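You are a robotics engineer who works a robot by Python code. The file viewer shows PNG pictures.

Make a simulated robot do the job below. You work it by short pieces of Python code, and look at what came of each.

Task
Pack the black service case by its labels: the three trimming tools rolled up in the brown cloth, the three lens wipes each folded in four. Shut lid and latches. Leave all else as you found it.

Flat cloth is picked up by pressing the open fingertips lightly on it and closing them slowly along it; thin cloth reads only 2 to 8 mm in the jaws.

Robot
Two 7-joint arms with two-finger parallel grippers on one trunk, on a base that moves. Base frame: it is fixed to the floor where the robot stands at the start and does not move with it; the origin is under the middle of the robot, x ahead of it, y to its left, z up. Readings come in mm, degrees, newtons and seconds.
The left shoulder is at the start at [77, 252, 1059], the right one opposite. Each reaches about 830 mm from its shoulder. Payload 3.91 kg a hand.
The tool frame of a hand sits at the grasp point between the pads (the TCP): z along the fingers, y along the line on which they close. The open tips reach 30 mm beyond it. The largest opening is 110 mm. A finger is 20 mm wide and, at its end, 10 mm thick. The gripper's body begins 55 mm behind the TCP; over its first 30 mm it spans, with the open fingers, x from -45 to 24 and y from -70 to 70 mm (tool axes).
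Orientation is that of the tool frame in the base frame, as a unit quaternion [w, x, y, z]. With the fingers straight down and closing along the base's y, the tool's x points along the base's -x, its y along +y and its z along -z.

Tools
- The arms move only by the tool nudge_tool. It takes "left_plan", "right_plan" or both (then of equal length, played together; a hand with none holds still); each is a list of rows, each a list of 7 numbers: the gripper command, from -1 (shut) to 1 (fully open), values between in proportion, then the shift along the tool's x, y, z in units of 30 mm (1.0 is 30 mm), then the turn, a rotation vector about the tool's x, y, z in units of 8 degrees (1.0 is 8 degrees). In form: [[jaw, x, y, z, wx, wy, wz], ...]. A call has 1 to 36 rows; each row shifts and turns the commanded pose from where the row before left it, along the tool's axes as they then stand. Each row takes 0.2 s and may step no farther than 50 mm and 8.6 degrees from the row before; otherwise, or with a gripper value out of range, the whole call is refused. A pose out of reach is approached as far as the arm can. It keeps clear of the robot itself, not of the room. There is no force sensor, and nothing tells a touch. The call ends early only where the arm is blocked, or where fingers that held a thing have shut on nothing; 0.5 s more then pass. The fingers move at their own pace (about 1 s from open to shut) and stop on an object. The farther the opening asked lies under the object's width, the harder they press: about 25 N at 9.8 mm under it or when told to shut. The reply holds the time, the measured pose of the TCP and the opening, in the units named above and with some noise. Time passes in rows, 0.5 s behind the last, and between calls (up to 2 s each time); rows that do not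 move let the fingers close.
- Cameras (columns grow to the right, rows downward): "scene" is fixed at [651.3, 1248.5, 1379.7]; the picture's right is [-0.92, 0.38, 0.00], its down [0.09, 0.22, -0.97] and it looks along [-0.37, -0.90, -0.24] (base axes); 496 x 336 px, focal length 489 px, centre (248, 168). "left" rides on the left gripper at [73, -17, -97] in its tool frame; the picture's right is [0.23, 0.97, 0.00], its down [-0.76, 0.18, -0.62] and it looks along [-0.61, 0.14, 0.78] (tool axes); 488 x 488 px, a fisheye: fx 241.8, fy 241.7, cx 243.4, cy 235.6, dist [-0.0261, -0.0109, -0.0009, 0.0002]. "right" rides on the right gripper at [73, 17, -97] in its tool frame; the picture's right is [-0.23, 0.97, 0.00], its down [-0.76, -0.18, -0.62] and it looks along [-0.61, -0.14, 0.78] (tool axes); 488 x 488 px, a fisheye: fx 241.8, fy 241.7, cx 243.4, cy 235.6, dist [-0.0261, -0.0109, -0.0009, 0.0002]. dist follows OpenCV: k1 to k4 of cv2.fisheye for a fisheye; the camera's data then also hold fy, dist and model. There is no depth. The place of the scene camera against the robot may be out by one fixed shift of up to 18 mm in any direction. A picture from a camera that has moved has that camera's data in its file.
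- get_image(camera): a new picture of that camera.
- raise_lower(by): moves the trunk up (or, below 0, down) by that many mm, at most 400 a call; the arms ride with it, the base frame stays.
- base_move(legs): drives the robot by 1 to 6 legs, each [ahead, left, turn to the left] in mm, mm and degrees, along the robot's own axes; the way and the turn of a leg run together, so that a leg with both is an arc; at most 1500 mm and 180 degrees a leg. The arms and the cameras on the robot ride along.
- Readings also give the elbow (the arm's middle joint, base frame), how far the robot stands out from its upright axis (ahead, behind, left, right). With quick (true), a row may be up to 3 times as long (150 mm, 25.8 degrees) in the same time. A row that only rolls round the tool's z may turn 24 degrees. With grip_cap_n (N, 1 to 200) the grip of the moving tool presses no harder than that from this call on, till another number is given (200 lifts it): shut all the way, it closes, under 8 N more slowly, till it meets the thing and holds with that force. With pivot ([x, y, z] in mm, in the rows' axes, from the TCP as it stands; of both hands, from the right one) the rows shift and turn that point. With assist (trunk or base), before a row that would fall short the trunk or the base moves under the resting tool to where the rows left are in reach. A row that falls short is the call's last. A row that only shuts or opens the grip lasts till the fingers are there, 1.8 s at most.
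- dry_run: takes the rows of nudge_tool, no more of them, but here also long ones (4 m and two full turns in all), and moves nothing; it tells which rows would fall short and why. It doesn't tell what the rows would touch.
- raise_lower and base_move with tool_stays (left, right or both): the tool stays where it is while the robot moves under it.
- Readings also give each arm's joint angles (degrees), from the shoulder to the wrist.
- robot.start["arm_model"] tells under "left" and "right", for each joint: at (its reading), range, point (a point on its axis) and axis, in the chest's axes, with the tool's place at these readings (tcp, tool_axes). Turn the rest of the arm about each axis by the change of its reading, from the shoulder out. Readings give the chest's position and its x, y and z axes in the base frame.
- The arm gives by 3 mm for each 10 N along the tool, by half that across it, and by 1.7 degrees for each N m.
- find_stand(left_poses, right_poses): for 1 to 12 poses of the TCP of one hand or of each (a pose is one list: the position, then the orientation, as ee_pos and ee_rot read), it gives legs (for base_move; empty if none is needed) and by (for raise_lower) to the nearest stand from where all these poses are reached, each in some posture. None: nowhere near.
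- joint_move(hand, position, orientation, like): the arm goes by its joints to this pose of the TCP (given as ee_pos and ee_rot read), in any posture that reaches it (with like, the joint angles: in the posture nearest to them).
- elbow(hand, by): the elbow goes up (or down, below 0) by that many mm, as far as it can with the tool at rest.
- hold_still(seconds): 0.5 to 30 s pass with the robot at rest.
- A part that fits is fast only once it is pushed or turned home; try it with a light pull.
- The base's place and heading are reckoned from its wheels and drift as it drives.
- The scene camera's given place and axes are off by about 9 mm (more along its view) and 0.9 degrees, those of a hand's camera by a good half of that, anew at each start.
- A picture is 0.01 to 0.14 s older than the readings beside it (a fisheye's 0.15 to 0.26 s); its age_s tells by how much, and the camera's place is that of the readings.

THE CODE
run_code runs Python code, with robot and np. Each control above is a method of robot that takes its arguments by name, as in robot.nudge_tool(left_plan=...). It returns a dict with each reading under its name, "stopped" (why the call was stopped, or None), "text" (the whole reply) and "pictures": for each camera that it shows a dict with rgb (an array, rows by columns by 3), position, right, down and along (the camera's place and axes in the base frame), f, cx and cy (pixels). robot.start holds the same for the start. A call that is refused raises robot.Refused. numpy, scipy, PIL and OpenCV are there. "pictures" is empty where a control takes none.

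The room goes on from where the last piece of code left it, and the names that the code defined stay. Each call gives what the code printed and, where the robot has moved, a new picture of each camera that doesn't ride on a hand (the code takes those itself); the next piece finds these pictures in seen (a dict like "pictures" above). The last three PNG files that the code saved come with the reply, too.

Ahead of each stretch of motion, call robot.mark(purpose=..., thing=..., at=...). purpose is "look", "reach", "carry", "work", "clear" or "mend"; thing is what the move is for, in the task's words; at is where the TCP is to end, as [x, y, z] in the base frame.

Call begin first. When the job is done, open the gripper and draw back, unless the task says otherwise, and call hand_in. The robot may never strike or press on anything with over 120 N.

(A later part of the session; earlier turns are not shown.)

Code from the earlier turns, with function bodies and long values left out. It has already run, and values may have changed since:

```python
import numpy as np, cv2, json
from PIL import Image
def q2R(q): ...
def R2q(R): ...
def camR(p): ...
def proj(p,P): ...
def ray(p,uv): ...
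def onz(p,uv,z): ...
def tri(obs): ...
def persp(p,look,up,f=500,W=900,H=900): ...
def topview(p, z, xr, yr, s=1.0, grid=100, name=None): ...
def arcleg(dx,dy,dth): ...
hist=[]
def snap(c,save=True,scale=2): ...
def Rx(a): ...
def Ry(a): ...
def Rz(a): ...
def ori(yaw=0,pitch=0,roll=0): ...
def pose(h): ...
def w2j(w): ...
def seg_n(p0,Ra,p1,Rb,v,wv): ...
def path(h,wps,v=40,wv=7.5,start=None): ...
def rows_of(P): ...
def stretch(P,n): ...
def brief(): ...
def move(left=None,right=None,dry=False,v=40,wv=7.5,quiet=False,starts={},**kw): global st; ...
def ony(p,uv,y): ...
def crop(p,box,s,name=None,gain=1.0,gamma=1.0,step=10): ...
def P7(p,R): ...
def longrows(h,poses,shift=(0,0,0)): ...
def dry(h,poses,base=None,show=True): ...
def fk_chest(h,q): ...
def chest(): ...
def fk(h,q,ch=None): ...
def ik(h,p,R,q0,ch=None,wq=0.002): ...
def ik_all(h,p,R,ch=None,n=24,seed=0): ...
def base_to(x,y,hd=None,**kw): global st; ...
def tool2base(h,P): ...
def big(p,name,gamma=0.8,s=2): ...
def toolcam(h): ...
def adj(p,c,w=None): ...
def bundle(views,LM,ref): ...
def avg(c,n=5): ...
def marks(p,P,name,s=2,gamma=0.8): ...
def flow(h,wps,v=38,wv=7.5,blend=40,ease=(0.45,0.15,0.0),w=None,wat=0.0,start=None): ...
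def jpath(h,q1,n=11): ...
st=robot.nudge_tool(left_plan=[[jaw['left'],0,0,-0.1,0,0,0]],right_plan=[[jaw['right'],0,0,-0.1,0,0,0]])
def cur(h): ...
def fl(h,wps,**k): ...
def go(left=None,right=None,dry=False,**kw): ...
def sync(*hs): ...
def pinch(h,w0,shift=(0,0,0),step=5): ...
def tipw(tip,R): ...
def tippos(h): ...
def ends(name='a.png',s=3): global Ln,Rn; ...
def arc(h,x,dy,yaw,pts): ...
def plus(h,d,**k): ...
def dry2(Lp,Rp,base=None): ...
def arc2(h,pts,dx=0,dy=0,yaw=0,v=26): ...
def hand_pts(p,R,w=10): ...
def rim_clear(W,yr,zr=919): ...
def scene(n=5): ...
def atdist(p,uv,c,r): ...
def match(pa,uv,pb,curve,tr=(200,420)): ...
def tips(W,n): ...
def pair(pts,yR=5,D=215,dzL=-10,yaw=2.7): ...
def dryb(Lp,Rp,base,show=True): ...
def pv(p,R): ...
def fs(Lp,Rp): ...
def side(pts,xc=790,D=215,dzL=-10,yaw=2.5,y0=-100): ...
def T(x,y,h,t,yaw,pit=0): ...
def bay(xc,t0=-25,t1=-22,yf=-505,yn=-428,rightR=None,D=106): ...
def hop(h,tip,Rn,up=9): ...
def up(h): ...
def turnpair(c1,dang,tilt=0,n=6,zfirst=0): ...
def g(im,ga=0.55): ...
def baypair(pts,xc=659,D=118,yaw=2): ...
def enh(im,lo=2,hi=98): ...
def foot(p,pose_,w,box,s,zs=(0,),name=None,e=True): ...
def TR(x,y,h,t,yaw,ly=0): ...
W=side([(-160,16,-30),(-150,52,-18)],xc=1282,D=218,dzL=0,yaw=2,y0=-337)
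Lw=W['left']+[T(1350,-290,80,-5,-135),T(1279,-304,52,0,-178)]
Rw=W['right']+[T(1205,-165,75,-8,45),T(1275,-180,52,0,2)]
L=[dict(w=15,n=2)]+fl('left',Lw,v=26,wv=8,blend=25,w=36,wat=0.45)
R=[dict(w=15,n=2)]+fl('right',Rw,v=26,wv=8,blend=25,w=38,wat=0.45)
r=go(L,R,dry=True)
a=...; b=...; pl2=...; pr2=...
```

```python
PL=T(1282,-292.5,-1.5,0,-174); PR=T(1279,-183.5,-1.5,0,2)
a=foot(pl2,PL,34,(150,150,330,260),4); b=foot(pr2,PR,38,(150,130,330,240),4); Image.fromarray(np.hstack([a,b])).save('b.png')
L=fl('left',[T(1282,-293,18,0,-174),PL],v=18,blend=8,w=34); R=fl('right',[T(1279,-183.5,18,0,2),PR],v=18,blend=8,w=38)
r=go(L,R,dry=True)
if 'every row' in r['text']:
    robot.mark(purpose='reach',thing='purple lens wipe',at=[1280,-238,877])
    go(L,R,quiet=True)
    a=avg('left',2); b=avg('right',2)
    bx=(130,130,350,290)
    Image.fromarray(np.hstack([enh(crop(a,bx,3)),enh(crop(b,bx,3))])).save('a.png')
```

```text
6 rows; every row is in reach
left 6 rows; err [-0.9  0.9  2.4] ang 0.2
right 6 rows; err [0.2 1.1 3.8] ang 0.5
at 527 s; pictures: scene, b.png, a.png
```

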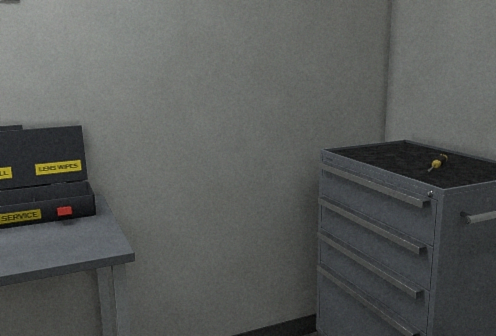

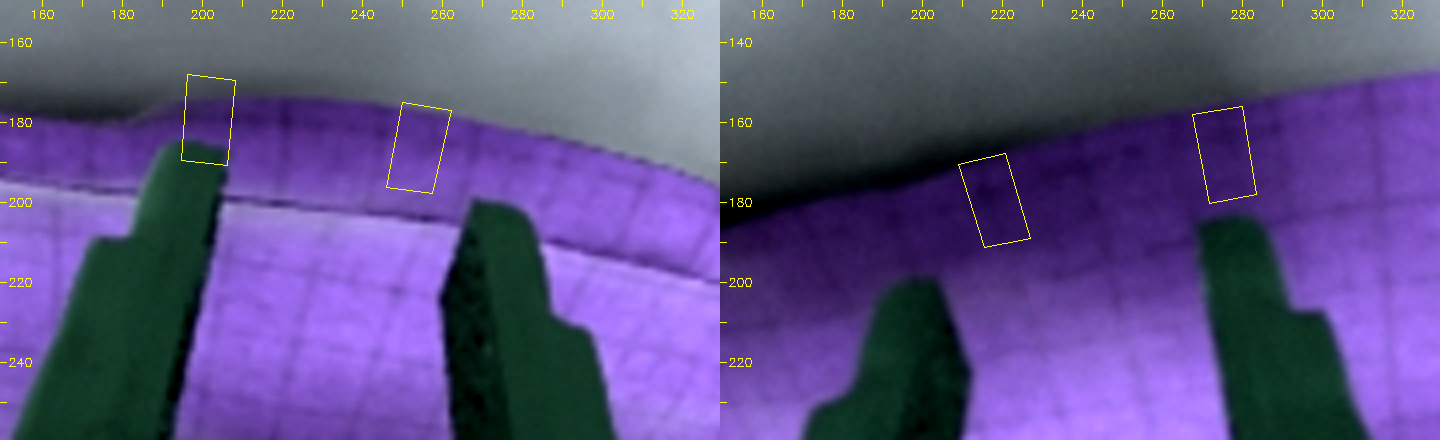

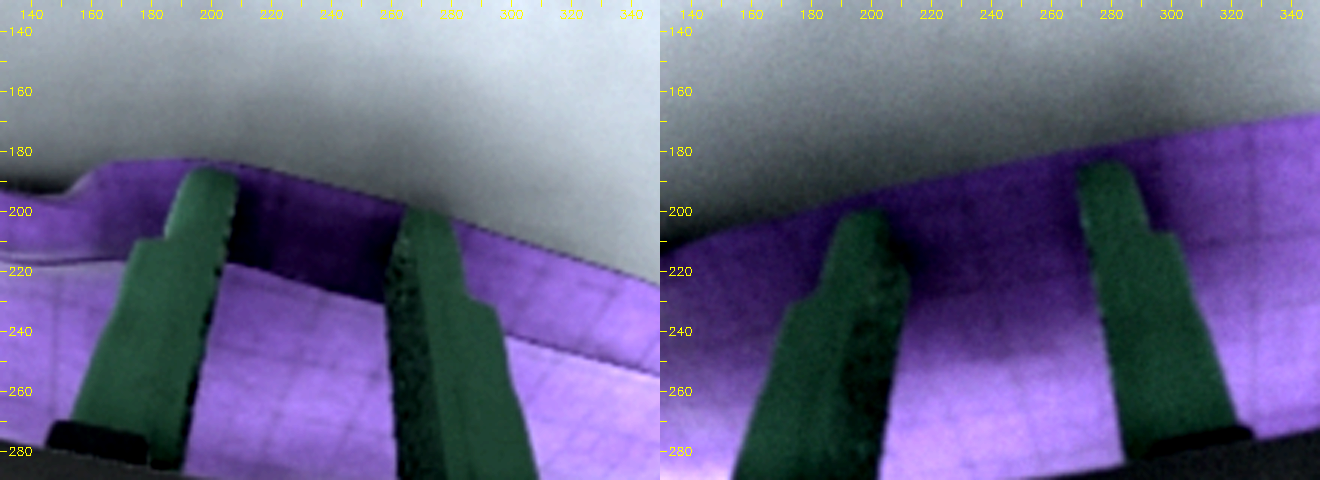

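```python
go(pinch('left',34,step=4.25),pinch('right',38,step=4.75))
if st['left_width']>1 and st['right_width']>1:
    robot.mark(purpose='work',thing='purple lens wipe',at=[1280,-238,925])
    go(fl('left',[T(1281,-294,48,0,-178)],v=14),fl('right',[T(1279,-183.5,48,0,2)],v=14))
pl2=avg('left',4); pr2=avg('right',4); big(pl2,'l.png'); big(pr2,'r.png')
```

```text
left 10 rows; err [-0.7  1.5  2.2] ang 0.4
right 10 rows; err [0.5 1.  3.7] ang 0.2
left [1281.3 -291.   878.7] z [-0.0, -0.01, -1.0] y [-0.99, -0.1, 0.0] w 2.4 J [131.7, 12.5, -101.3, 85.4, 99.6, -81.5, -102.5] elb [1561.0, -166.1, 1107.9]
right [1279.5 -182.5  880.2] z [0.0, -0.0, -1.0] y [1.0, 0.03, -0.0] w 3.5 J [130.4, 12.1, -96.6, 105.3, 96.2, -83.2, 90.3] elb [973.2, -165.1, 1103.0]
t 535.8 stopped None chest [1267.4, 180.4, 1070.8] {"left joints allow a turn about the tool's z of": [70.0, -140.0], "right joints allow a turn about the tool's z of": [80.0, -260.0]}
left 6 rows; err [-0.4  1.1 -0.2] ang 0.2
right 6 rows; err [-0.1  0.6  0.4] ang 0.3
left [1280.6 -292.9  925.8] z [0.0, -0.0, -1.0] y [-1.0, -0.04, -0.0] w 2.4 J [134.8, 12.3, -97.5, 83.9, 102.4, -86.7, -107.2] elb [1560.0, -163.1, 1127.1]
right [1278.9 -182.9  926.4] z [-0.0, 0.0, -1.0] y [1.0, 0.03, -0.0] w 3.5 J [133.8, 12.4, -92.3, 104.5, 101.0, -87.5, 89.4] elb [970.9, -161.0, 1125.0]
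t 537.4 stopped None chest [1267.4, 179.7, 1071.0] {"left joints allow a turn about the tool's z of": [60.0, -150.0], "right joints allow a turn about the tool's z of": [100.0, -260.0]}
at 538 s; pictures: scene, l.png, r.png
```

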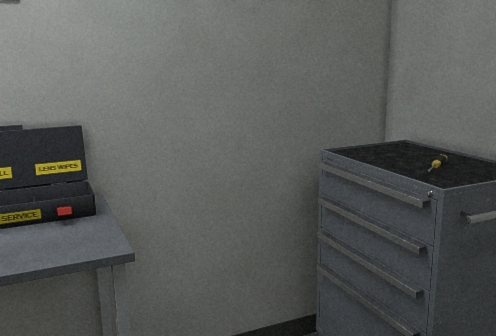

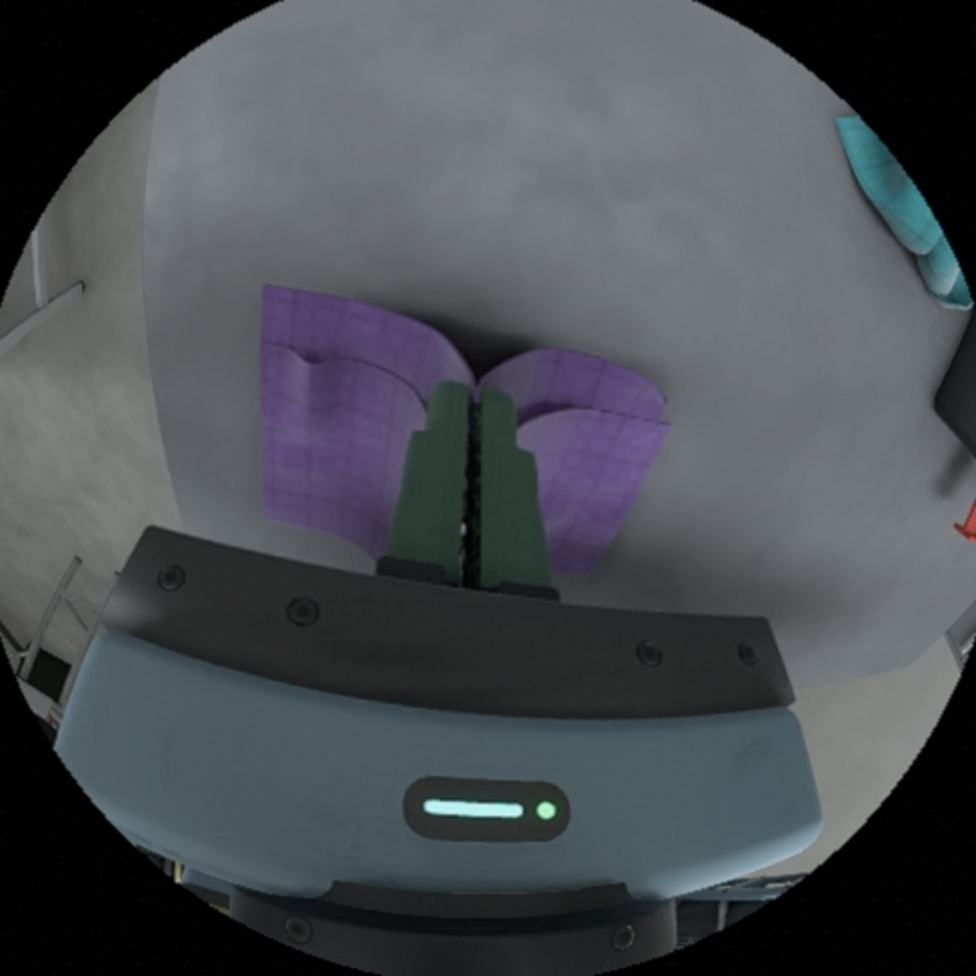

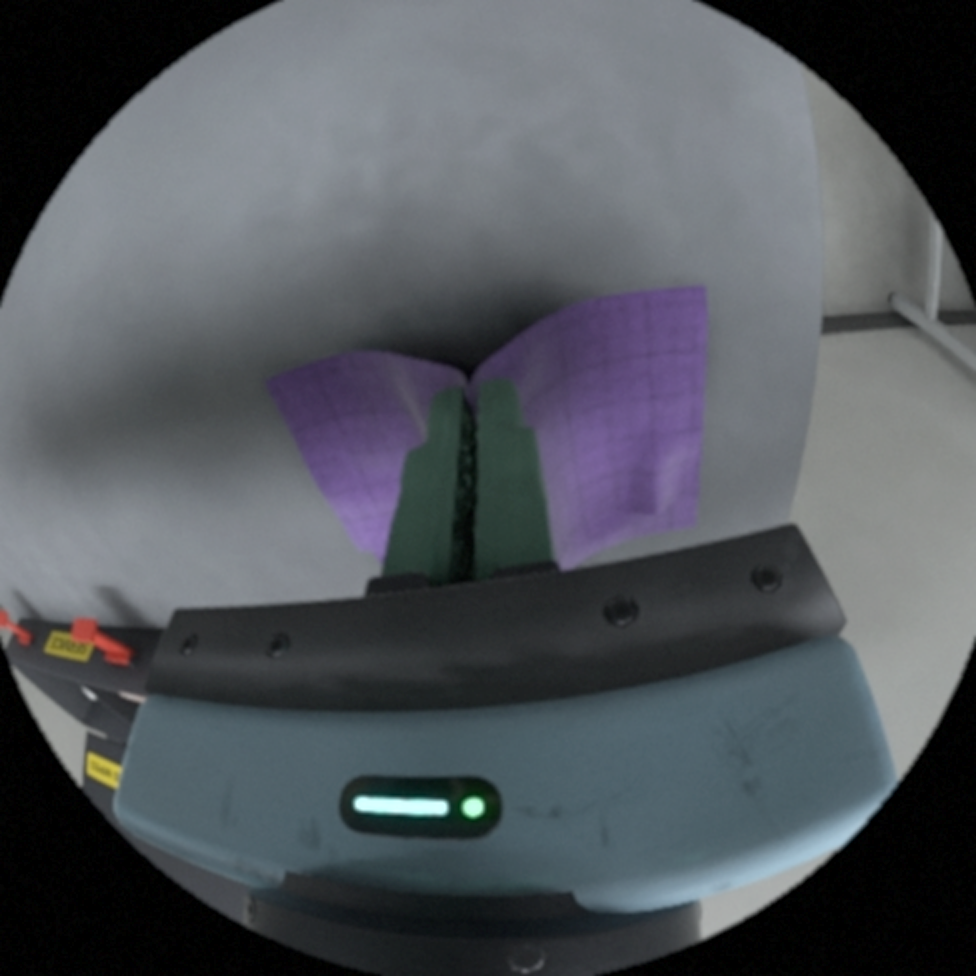

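```python
for n,uv in dict(C=(132,142),B=(131,172),sL=(133,260),D=(333,200),A=(335,212),sR=(295,288)).items(): print(n,onz(pl2,uv,850).round(0))
for n,uv in dict(sL=(353,143),sR=(133,191)).items(): print(n,onz(pr2,uv,850).round(0))
a=topview(pl2,850,(1150,1410),(-330,-150),4,20); Image.fromarray(enh(a)).save('a.png')
```

```text
C [1367. -305.  850.]
B [1366. -279.  850.]
sL [1365. -174.  850.]
D [1195. -296.  850.]
A [1187. -286.  850.]
sR [1182. -181.  850.]
sL [1371. -168.  850.]
sR [1184. -177.  850.]
at 538 s; pictures: a.png
```

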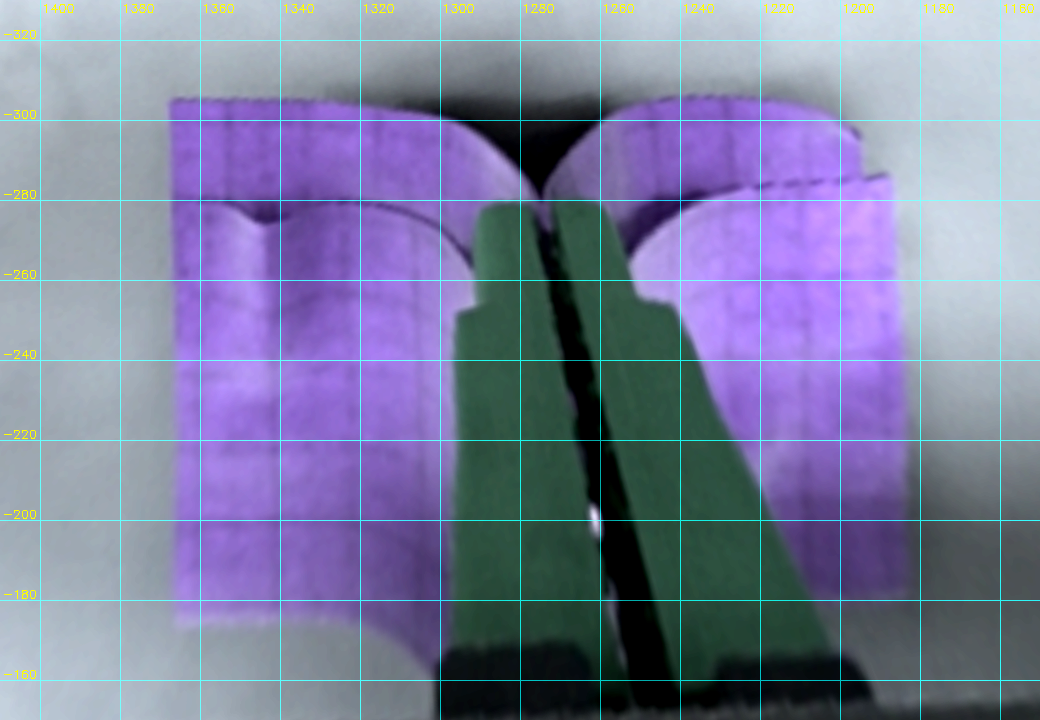

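```python
def turn2(c1,dang,lift,n=6):
    tL=cur('left')[0]+30*cur('left')[1][:,2]; tR=cur('right')[0]+30*cur('right')[1][:,2]; c0=(tL+tR)/2; out={}
    ca=c0+[0,0,lift]
    for h,t in (('left',tL),('right',tR)):
        R0_=cur(h)[1]; out[h]=[tipw(ca+(t-c0),R0_)]
        for s in np.linspace(0,1,n+1)[1:]:
            out[h].append(tipw(ca+(np.array(c1)-ca)*s+Rz(dang*s)@(t-c0),Rz(dang*s)@R0_))
    return out
W=turn2([1269,-281,1042],90,78)
L=fl('left',W['left'],v=18,wv=6,blend=20); R=fl('right',W['right'],v=18,wv=6,blend=20)
print(len(L),len(R))
r=go(L,R,dry=True)
if 'every row' in r['text']:
    robot.mark(purpose='work',thing='purple lens wipe',at=[1269,-281,1072])
    go(L,R)
    pl2=avg('left',4); pr2=avg('right',4); big(pl2,'l.png'); big(pr2,'r.png')
```

```text
22 22
22 rows; every row is in reach
left 22 rows; err [-0.8  0.9  0.6] ang 0.2
right 22 rows; err [-0.   0.8  0.6] ang 0.3
left [1323.4 -279.1 1072.6] z [0.0, -0.0, -1.0] y [0.03, -1.0, 0.0] w 2.4 J [154.3, 16.7, -100.6, 81.8, 120.1, -93.7, -24.6] elb [1585.2, -119.0, 1228.1]
right [1213.7 -281.2 1072.6] z [0.0, -0.0, -1.0] y [-0.04, 1.0, -0.0] w 3.7 J [142.7, 16.0, -83.6, 80.6, 107.7, -104.4, -24.4] elb [950.9, -142.0, 1177.0]
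t 543.0 stopped None chest [1267.4, 179.8, 1070.1] {"left joints allow a turn about the tool's z of": [150.0, -200.0], "right joints allow a turn about the tool's z of": [210.0, -150.0]}
at 544 s; pictures: scene, l.png, r.png
```

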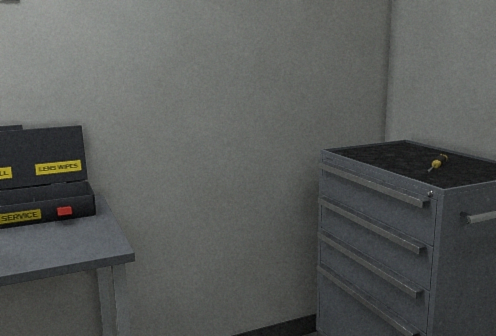

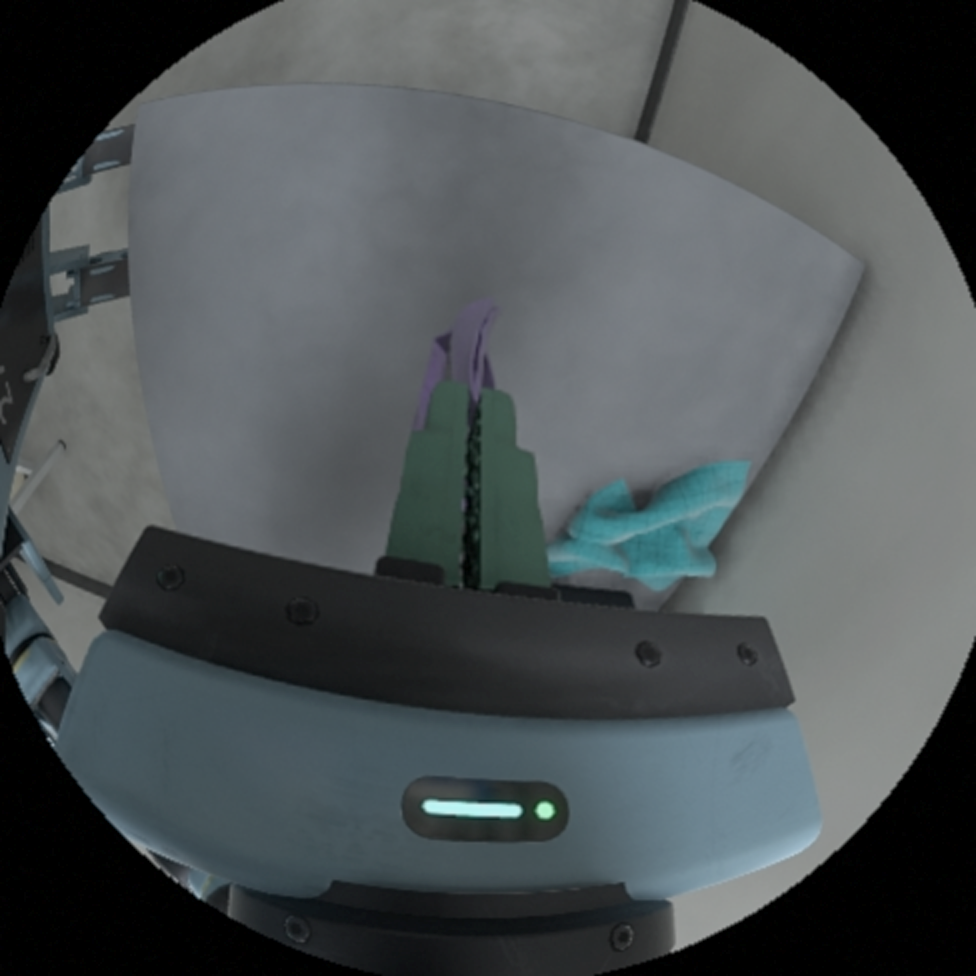

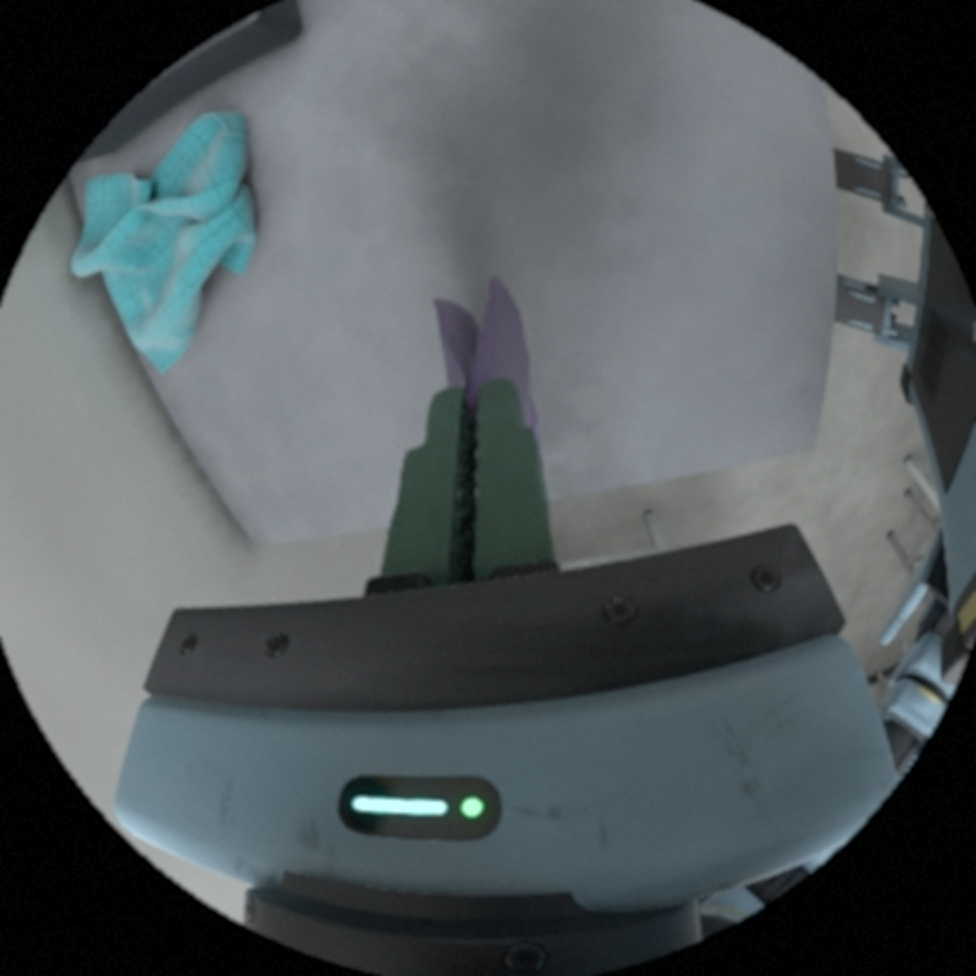

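```python
robot.mark(purpose='carry',thing='purple lens wipe',at=[659,-322,1072])
base_to(668,200,-90); sync()
pl2=avg('left',5); pr2=avg('right',5); big(pl2,'l.png'); big(pr2,'r.png')
a=topview(pl2,918,(540,800),(-600,-290),2.4,20); b=topview(pr2,918,(540,800),(-600,-290),2.4,20)
Image.fromarray(g(np.hstack([a,b]))).save('a.png')
```

```text
t: 549.5
left_ee_pos: [735.5, -319.4, 1072.5]
left_ee_rot: [0.001, 1.0, 0.019, 0.001]
left_width: 2.4
left_joint angles: [154.3, 16.6, -100.6, 81.8, 120.1, -93.8, -24.7]
left_elbow: [996.1, -158.1, 1228.0]
right_ee_pos: [625.9, -322.2, 1072.8]
right_ee_rot: [0.0, -0.022, 1.0, -0.002]
right_width: 3.7
right_joint angles: [142.8, 15.9, -83.6, 80.6, 107.7, -104.4, -24.3]
right_elbow: [362.1, -185.1, 1176.8]
trunk travel left (down, up): [-322.0, 192.0]
robot x, y, heading: [676.4, 204.0, -89.8]
stands out: [580.0, 310.0, 390.0, 390.0]
chest position: [676.4, 138.8, 1070.3]
chest axes: [[0.0016, -0.8442, -0.536], [1.0, 0.0021, -0.0004], [0.0014, -0.536, 0.8442]]
at 552 s; pictures: scene, l.png, r.png, a.png
```

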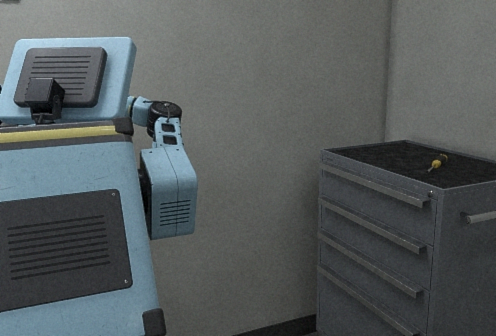

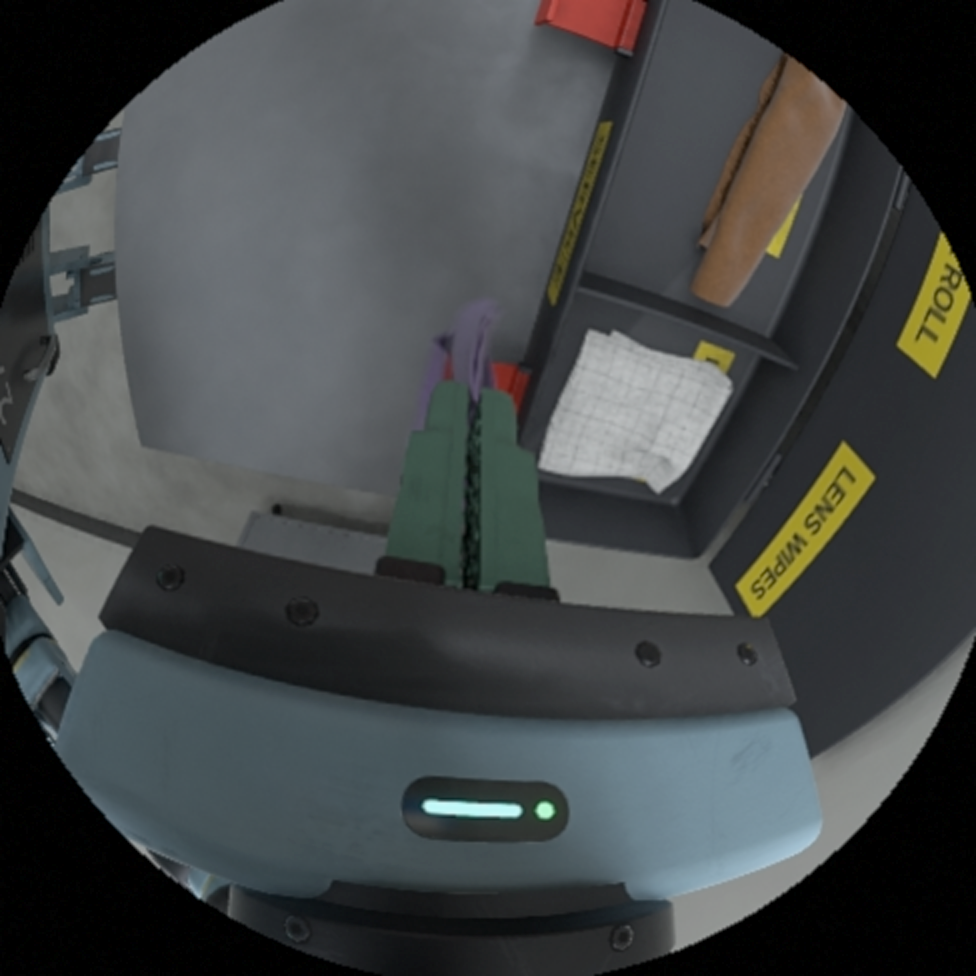

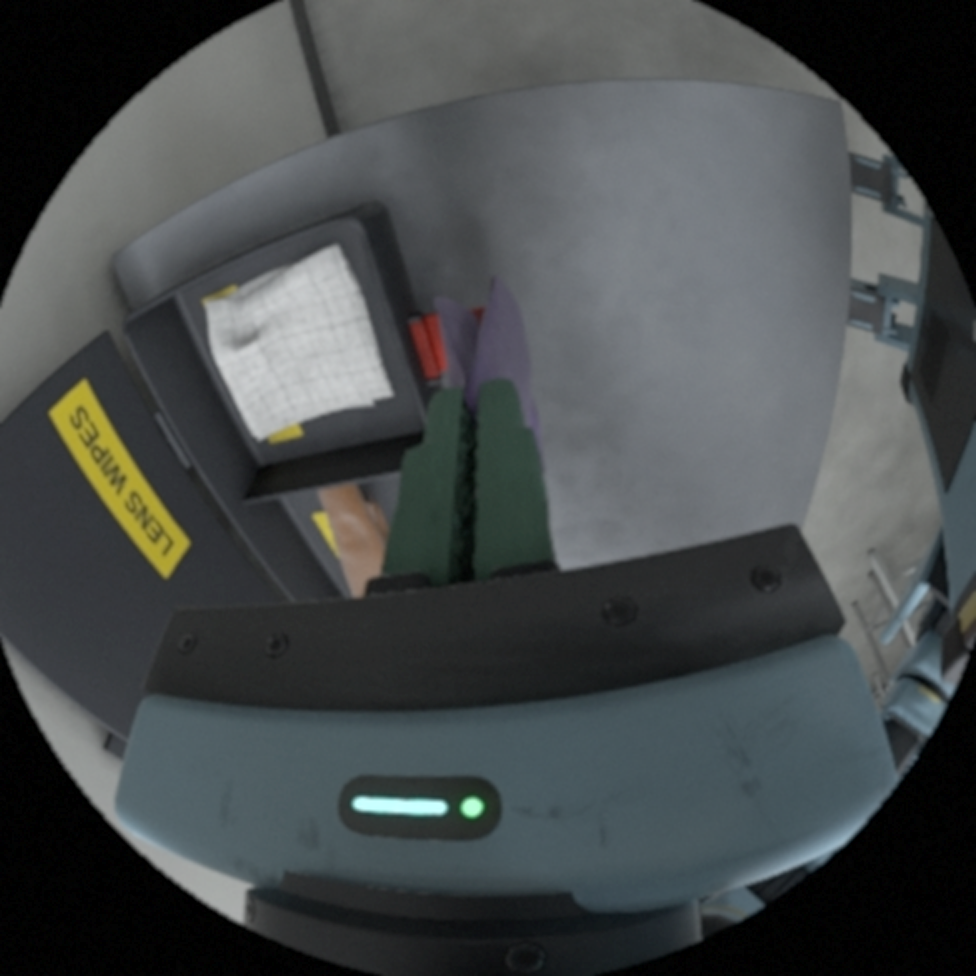

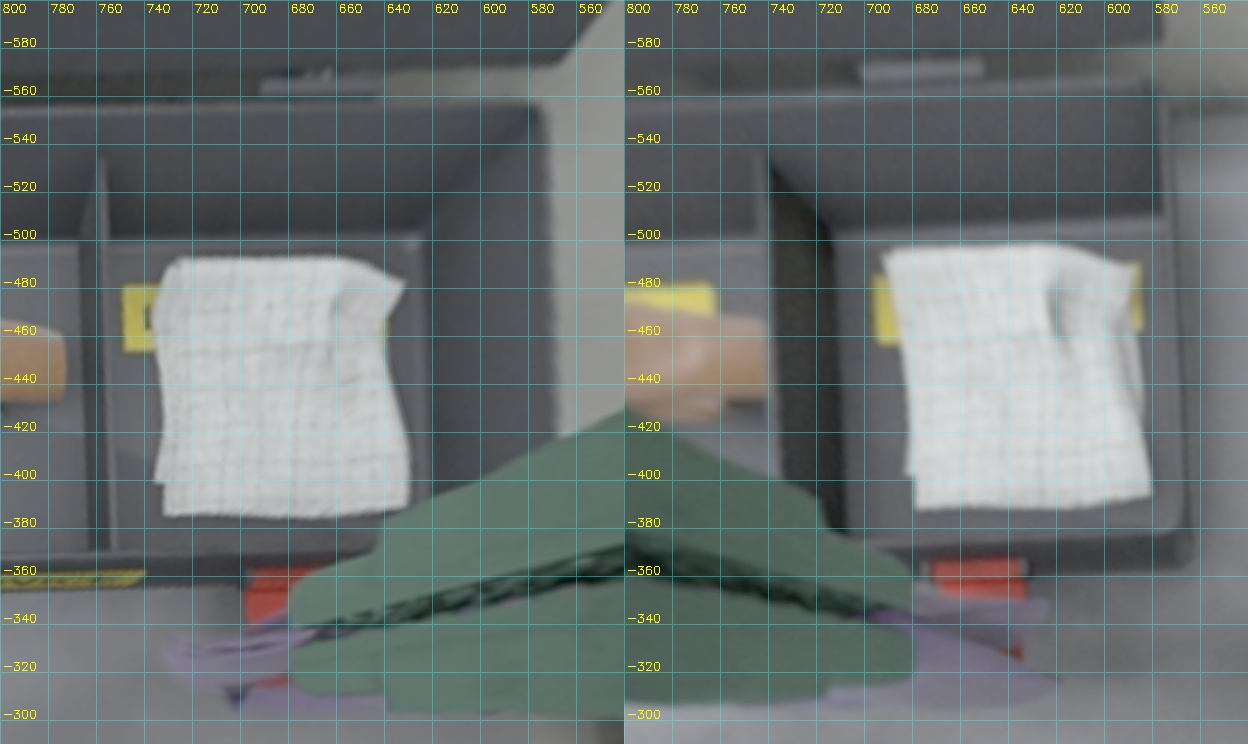

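```python
print(tri([(pl2,(294,165.5)),(pr2,(195.5,197.5))]),tri([(pl2,(269,234)),(pr2,(169,122))]),tri([(pl2,(329.5,246.5)),(pr2,(103,150))]))
print('divider top rear',tri([(pl2,(398,183.5)),(pr2,(123,249))]))
for uv in [(66,158),(184,110),(120,133)]: print('rim',onz(pr2,uv,918).round(0))
for uv in [(349,278),(275,272)]: print('rimL',onz(pl2,uv,918).round(0))
```

```text
(array([ 709.8, -408.2,  855.5]), [1.7, 1.7]) (array([ 588.1, -411.4,  860.8]), [1.8, 1.8]) (array([ 594.5, -521.6,  866.8]), [1.4, 1.4])
divider top rear (array([ 754.3, -548. ,  899.8]), [1.0, 1.0])
rim [ 576. -552.  918.]
rim [ 573. -374.  918.]
rim [ 575. -455.  918.]
rimL [ 577. -556.  918.]
rimL [ 562. -424.  918.]
at 552 s; pictures: none, as the robot has not moved
```

```python
W=baypair([(-332,1008,4),(-394,977,0),(-449,928,-8),(-491,893,-13),(-511,875,-15)],xc=661,D=111)
L=fl('left',W['left'],v=17,blend=20); R=fl('right',W['right'],v=17,blend=20)
print(rim_clear(R,-556).min(), rim_clear(R,-374).round(0))
r=go(L,R,dry=True)
if 'every row' in r['text']:
    robot.mark(purpose='carry',thing='purple lens wipe',at=[663,-503,904])
    go(L,R)
    pl2=avg('left',4); pr2=avg('right',4); big(pl2,'l.png'); big(pr2,'r.png')
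```

```text
25.51131353692324 [115. 101.  87.  77.  71.  62.  54.  48.  48.  53.  58.  68.  66.  62.
  63.  65.  66.  66.]
18 rows; every row is in reach
left 18 rows; err [-2.   0.4 -0.1] ang 0.3
right 18 rows; err [ 0.4  0.  -0.1] ang 0.4
left [ 716.3 -500.9  903.9] z [0.01, -0.26, -0.97] y [0.03, -0.97, 0.26] w 2.4 J [132.6, 0.1, -109.3, 45.3, 100.3, -73.3, -43.8] elb [901.1, -206.7, 1110.2]
right [ 607.8 -505.1  903.9] z [0.01, -0.26, -0.97] y [-0.04, 0.96, -0.26] w 3.5 J [125.9, 6.5, -92.1, 49.8, 83.9, -79.6, -48.1] elb [417.1, -211.9, 1080.1]
t 556.2 stopped None chest [676.0, 138.9, 1071.1] {"left joints allow a turn about the tool's z of": [120.0, -220.0], "right joints allow a turn about the tool's z of": [220.0, -120.0]}
at 556 s; pictures: scene, l.png, r.png
```

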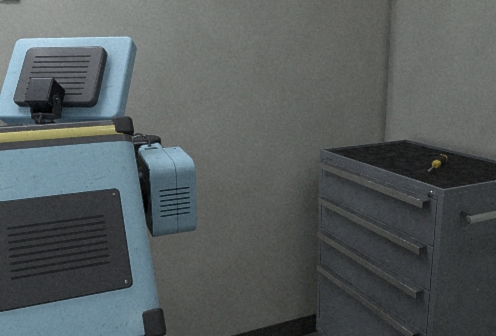

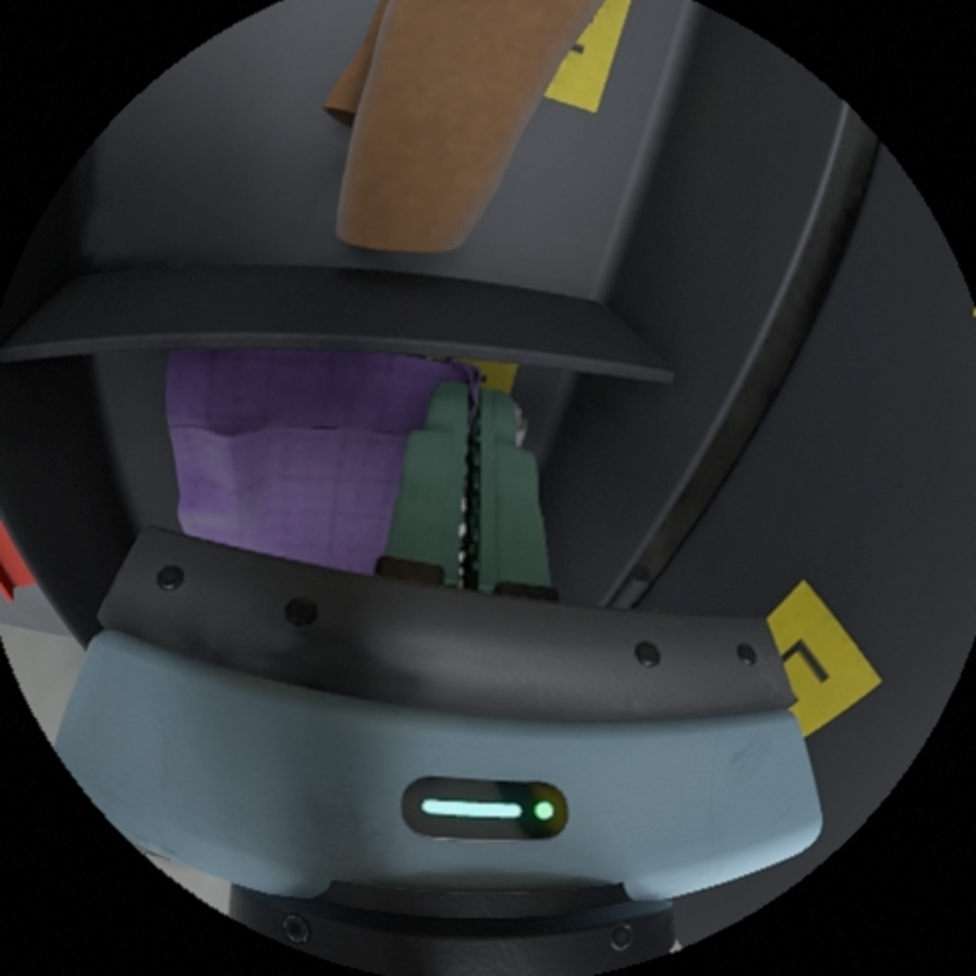

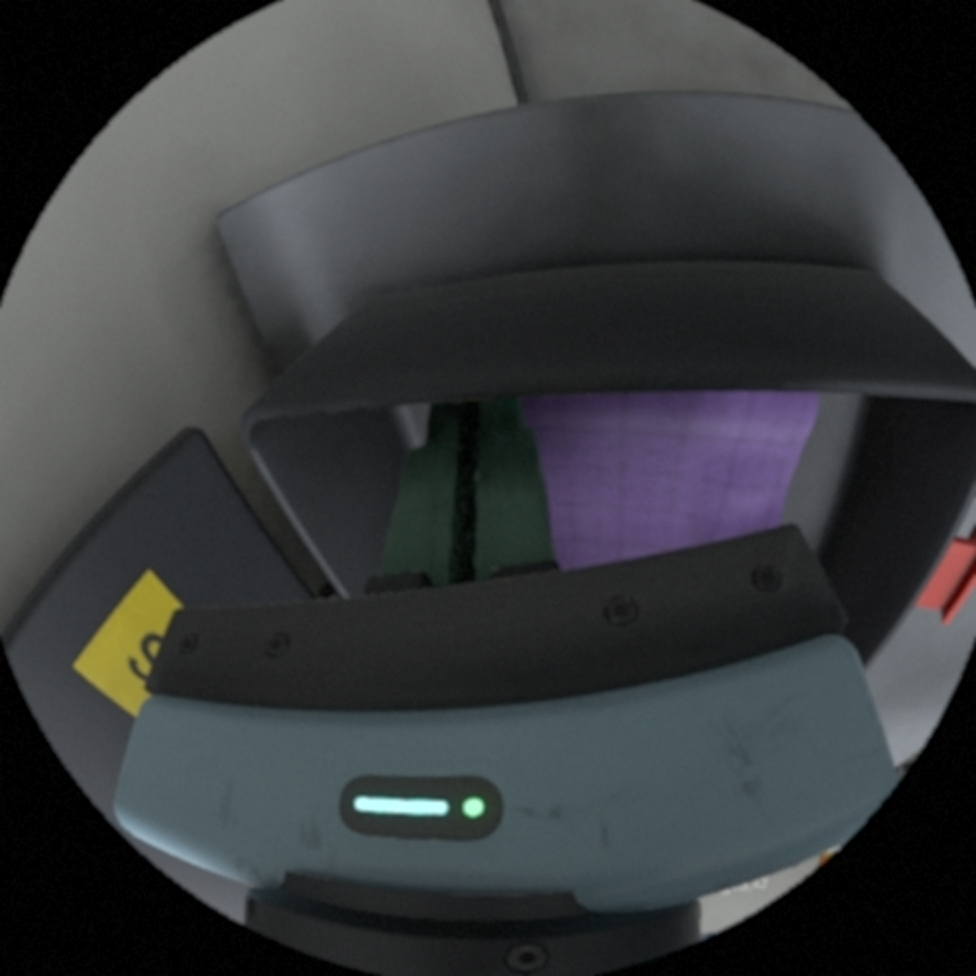

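```python
W=baypair([(-513,871,-15)],xc=661,D=111)
go([dict(p=W['left'][0][0],R=W['left'][0][1],n=1),dict(w=15,n=2)],[dict(p=W['right'][0][0],R=W['right'][0][1],n=1),dict(w=15,n=2)],quiet=True)
robot.mark(purpose='clear',thing='purple lens wipe',at=[660,-460,1040])
W=baypair([(-524,875,-15),(-521,900,-15),(-495,965,-15),(-470,1010,-15)],xc=661,D=111)
L=fl('left',W['left'],v=16,blend=8); R=fl('right',W['right'],v=16,blend=8)
go(L,R)
pl=avg('left',4); pr=avg('right',4)
big(pl,'l.png'); big(pr,'r.png')
a=topview(pl,868,(560,760),(-580,-370),3,20); b=topview(pr,868,(560,760),(-580,-370),3,20)
Image.fromarray(g(np.hstack([a,b]))).save('a.png')
```

```text
left 3 rows; err [-0.4  0.3  0.2] ang 0.3
right 3 rows; err [-0.6  0.2 -0.3] ang 0.3
left 13 rows; err [-0.7 -0.4 -0.6] ang 0.2
right 13 rows; err [-0.4 -0.4 -0.4] ang 0.3
left [ 716.2 -460.7 1038.4] z [0.01, -0.26, -0.97] y [0.03, -0.97, 0.26] w 15.4 J [146.9, 3.7, -106.4, 53.8, 106.9, -83.6, -40.4] elb [921.1, -185.0, 1190.0]
right [ 605.6 -464.6 1038.6] z [0.01, -0.26, -0.97] y [-0.03, 0.97, -0.26] w 14.6 J [139.0, 10.1, -89.4, 58.0, 91.0, -91.2, -43.6] elb [396.1, -197.8, 1155.0]
t 559.9 stopped None chest [676.0, 138.7, 1070.0] {"left joints allow a turn about the tool's z of": [130.0, -220.0], "right joints allow a turn about the tool's z of": [210.0, -120.0]}
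at 560 s; pictures: scene, l.png, r.png, a.png
```

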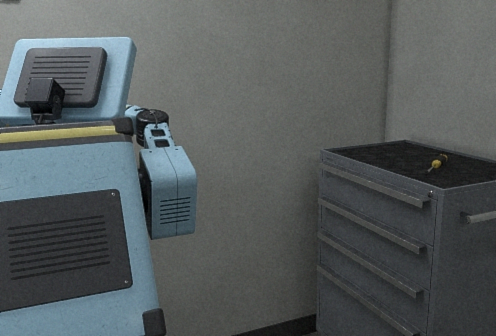

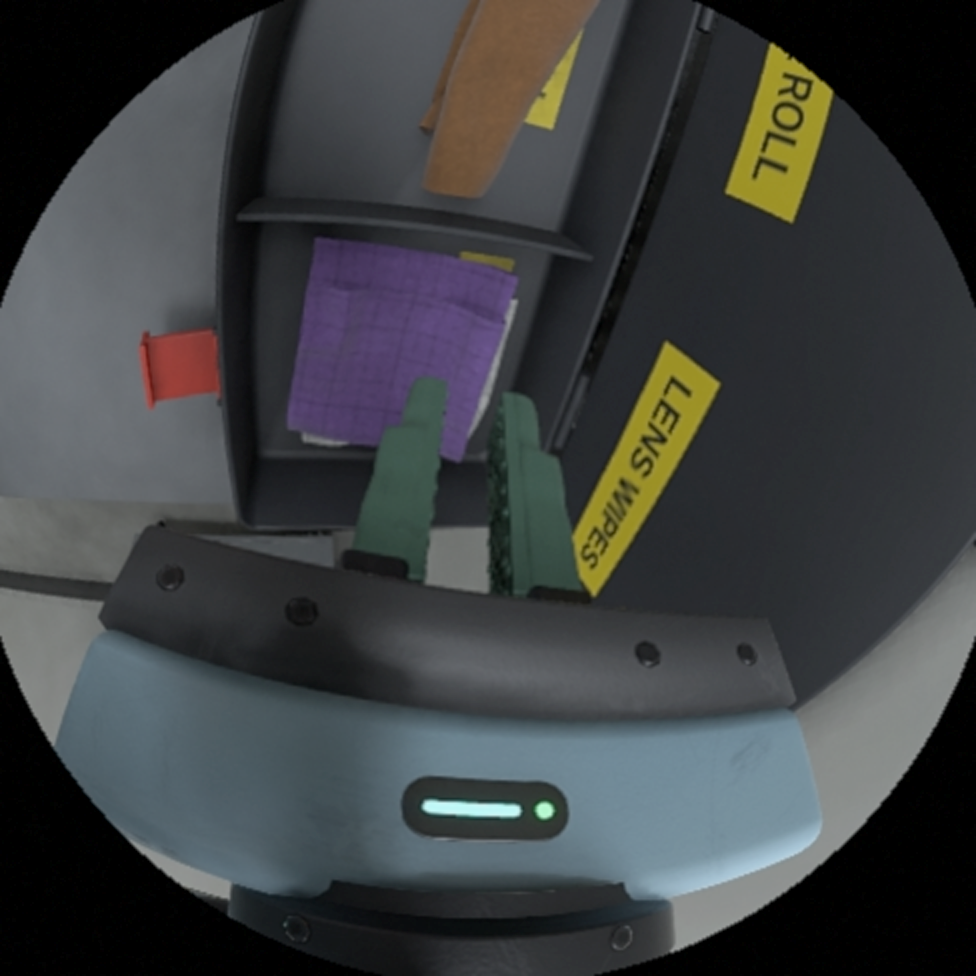

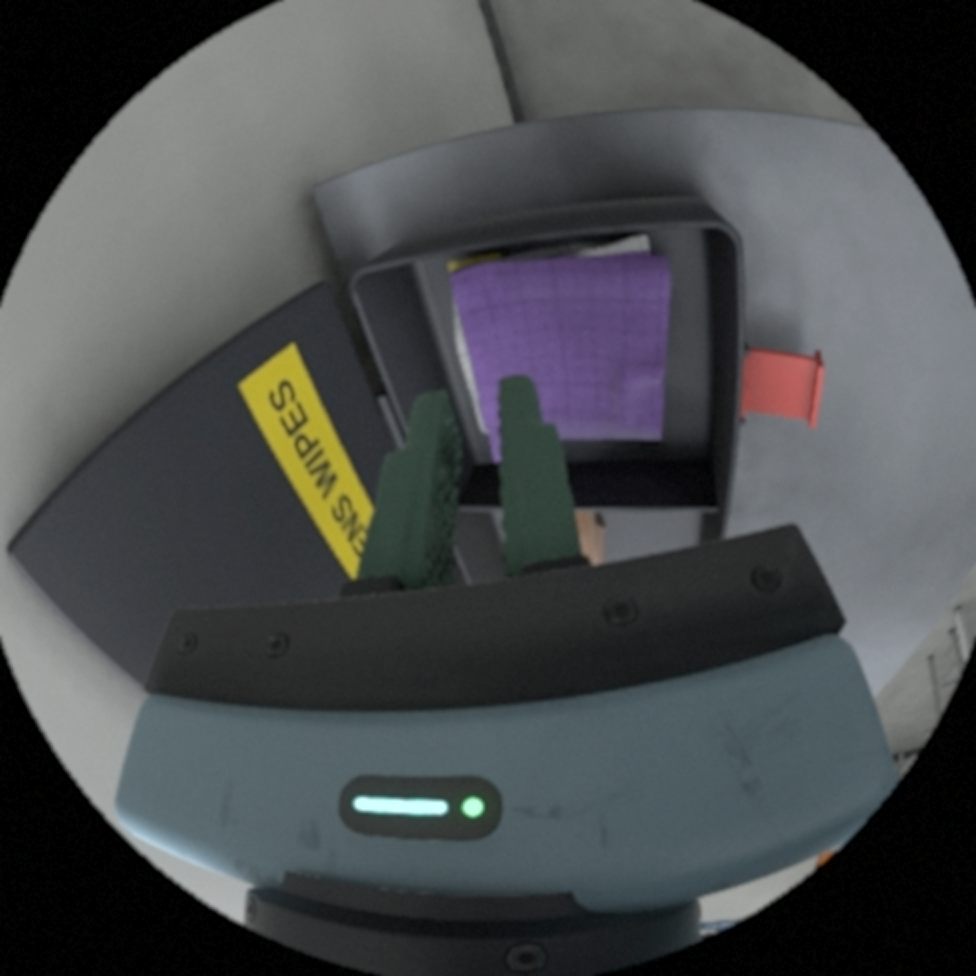

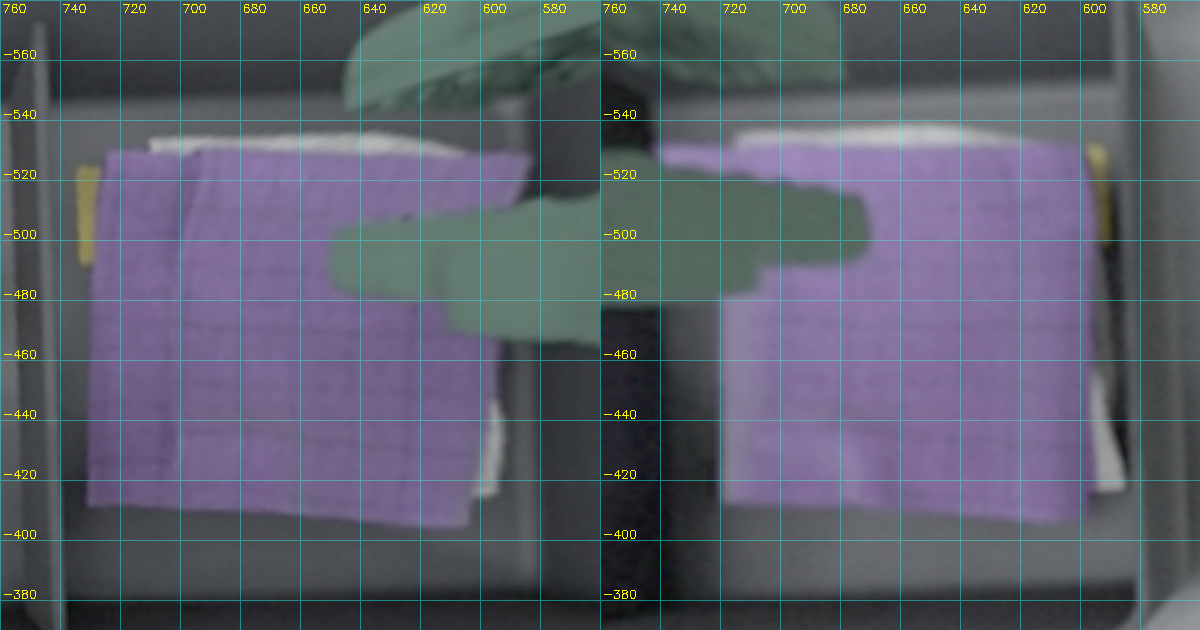

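```python
for i in range(212,len(hist)):
    c,p=hist[i]; print(i,c,np.round(p['position']),end=' | ')
```

```text
212 left [1404. -392. 1129.] | 213 right [1136. -394. 1129.] | 214 left [1414. -455. 1020.] | 215 right [1115. -468. 1039.] | 216 left [1407. -458. 1034.] | 217 right [1116. -464. 1032.] | 218 left [1407. -458. 1034.] | 219 left [1378. -510.  977.] | 220 left [1378. -510.  977.] | 221 left [1382. -225. 1259.] | 222 right [1123. -193. 1253.] | 223 left [1382. -226. 1259.] | 224 right [1123. -193. 1253.] | 225 left [1381. -508.  984.] | 226 right [1124. -477.  980.] | 227 left [1461. -311. 1086.] | 228 right [1104. -304. 1086.] | 229 left [1465. -311.  975.] | 230 right [1100. -331.  976.] | 231 left [1465. -310.  975.] | 232 right [1100. -331.  976.] | 233 left [1468. -366. 1105.] | 234 right [1101. -372. 1106.] | 235 left [1468. -366. 1105.] | 236 right [1101. -372. 1106.] | 237 left [1459.  -96.  957.] | 238 right [1091. -103.  955.] | 239 left [1459.  -96.  957.] | 240 right [1091. -103.  955.] | 241 left [1292. -381. 1026.] | 242 right [1291. -104. 1027.] | 243 left [1300. -368.  975.] | 244 right [1295. -108.  977.] | 245 left [1294. -370. 1022.] | 246 right [1295. -109. 1024.] | 247 left [1400. -265. 1169.] | 248 right [1139. -265. 1170.] | 249 left [ 811. -305. 1169.] | 250 right [ 551. -306. 1170.] | 251 left [ 793. -463.  994.] | 252 right [ 532. -465.  993.] | 253 left [ 792. -422. 1128.] | 254 right [ 531. -424. 1128.] |
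at 560 s; pictures: none, as the robot has not moved
```

```python
def E(i,box,s): return enh(crop(hist[i][1],box,s),1,99.5)
Image.fromarray(np.hstack([E(236,(50,35,210,220),4),E(228,(25,55,170,240),4)])).save('a.png')
Image.fromarray(np.vstack([E(215,(100,0,370,170),4)[:, :1080],E(213,(70,0,340,160),4)[:, :1080]])).save('b.png')
Image.fromarray(np.vstack([E(247,(260,215,400,305),8),E(6,(75,65,215,175),8)])).save('c.png')
```

```text
at 560 s; pictures: a.png, b.png, c.png
```

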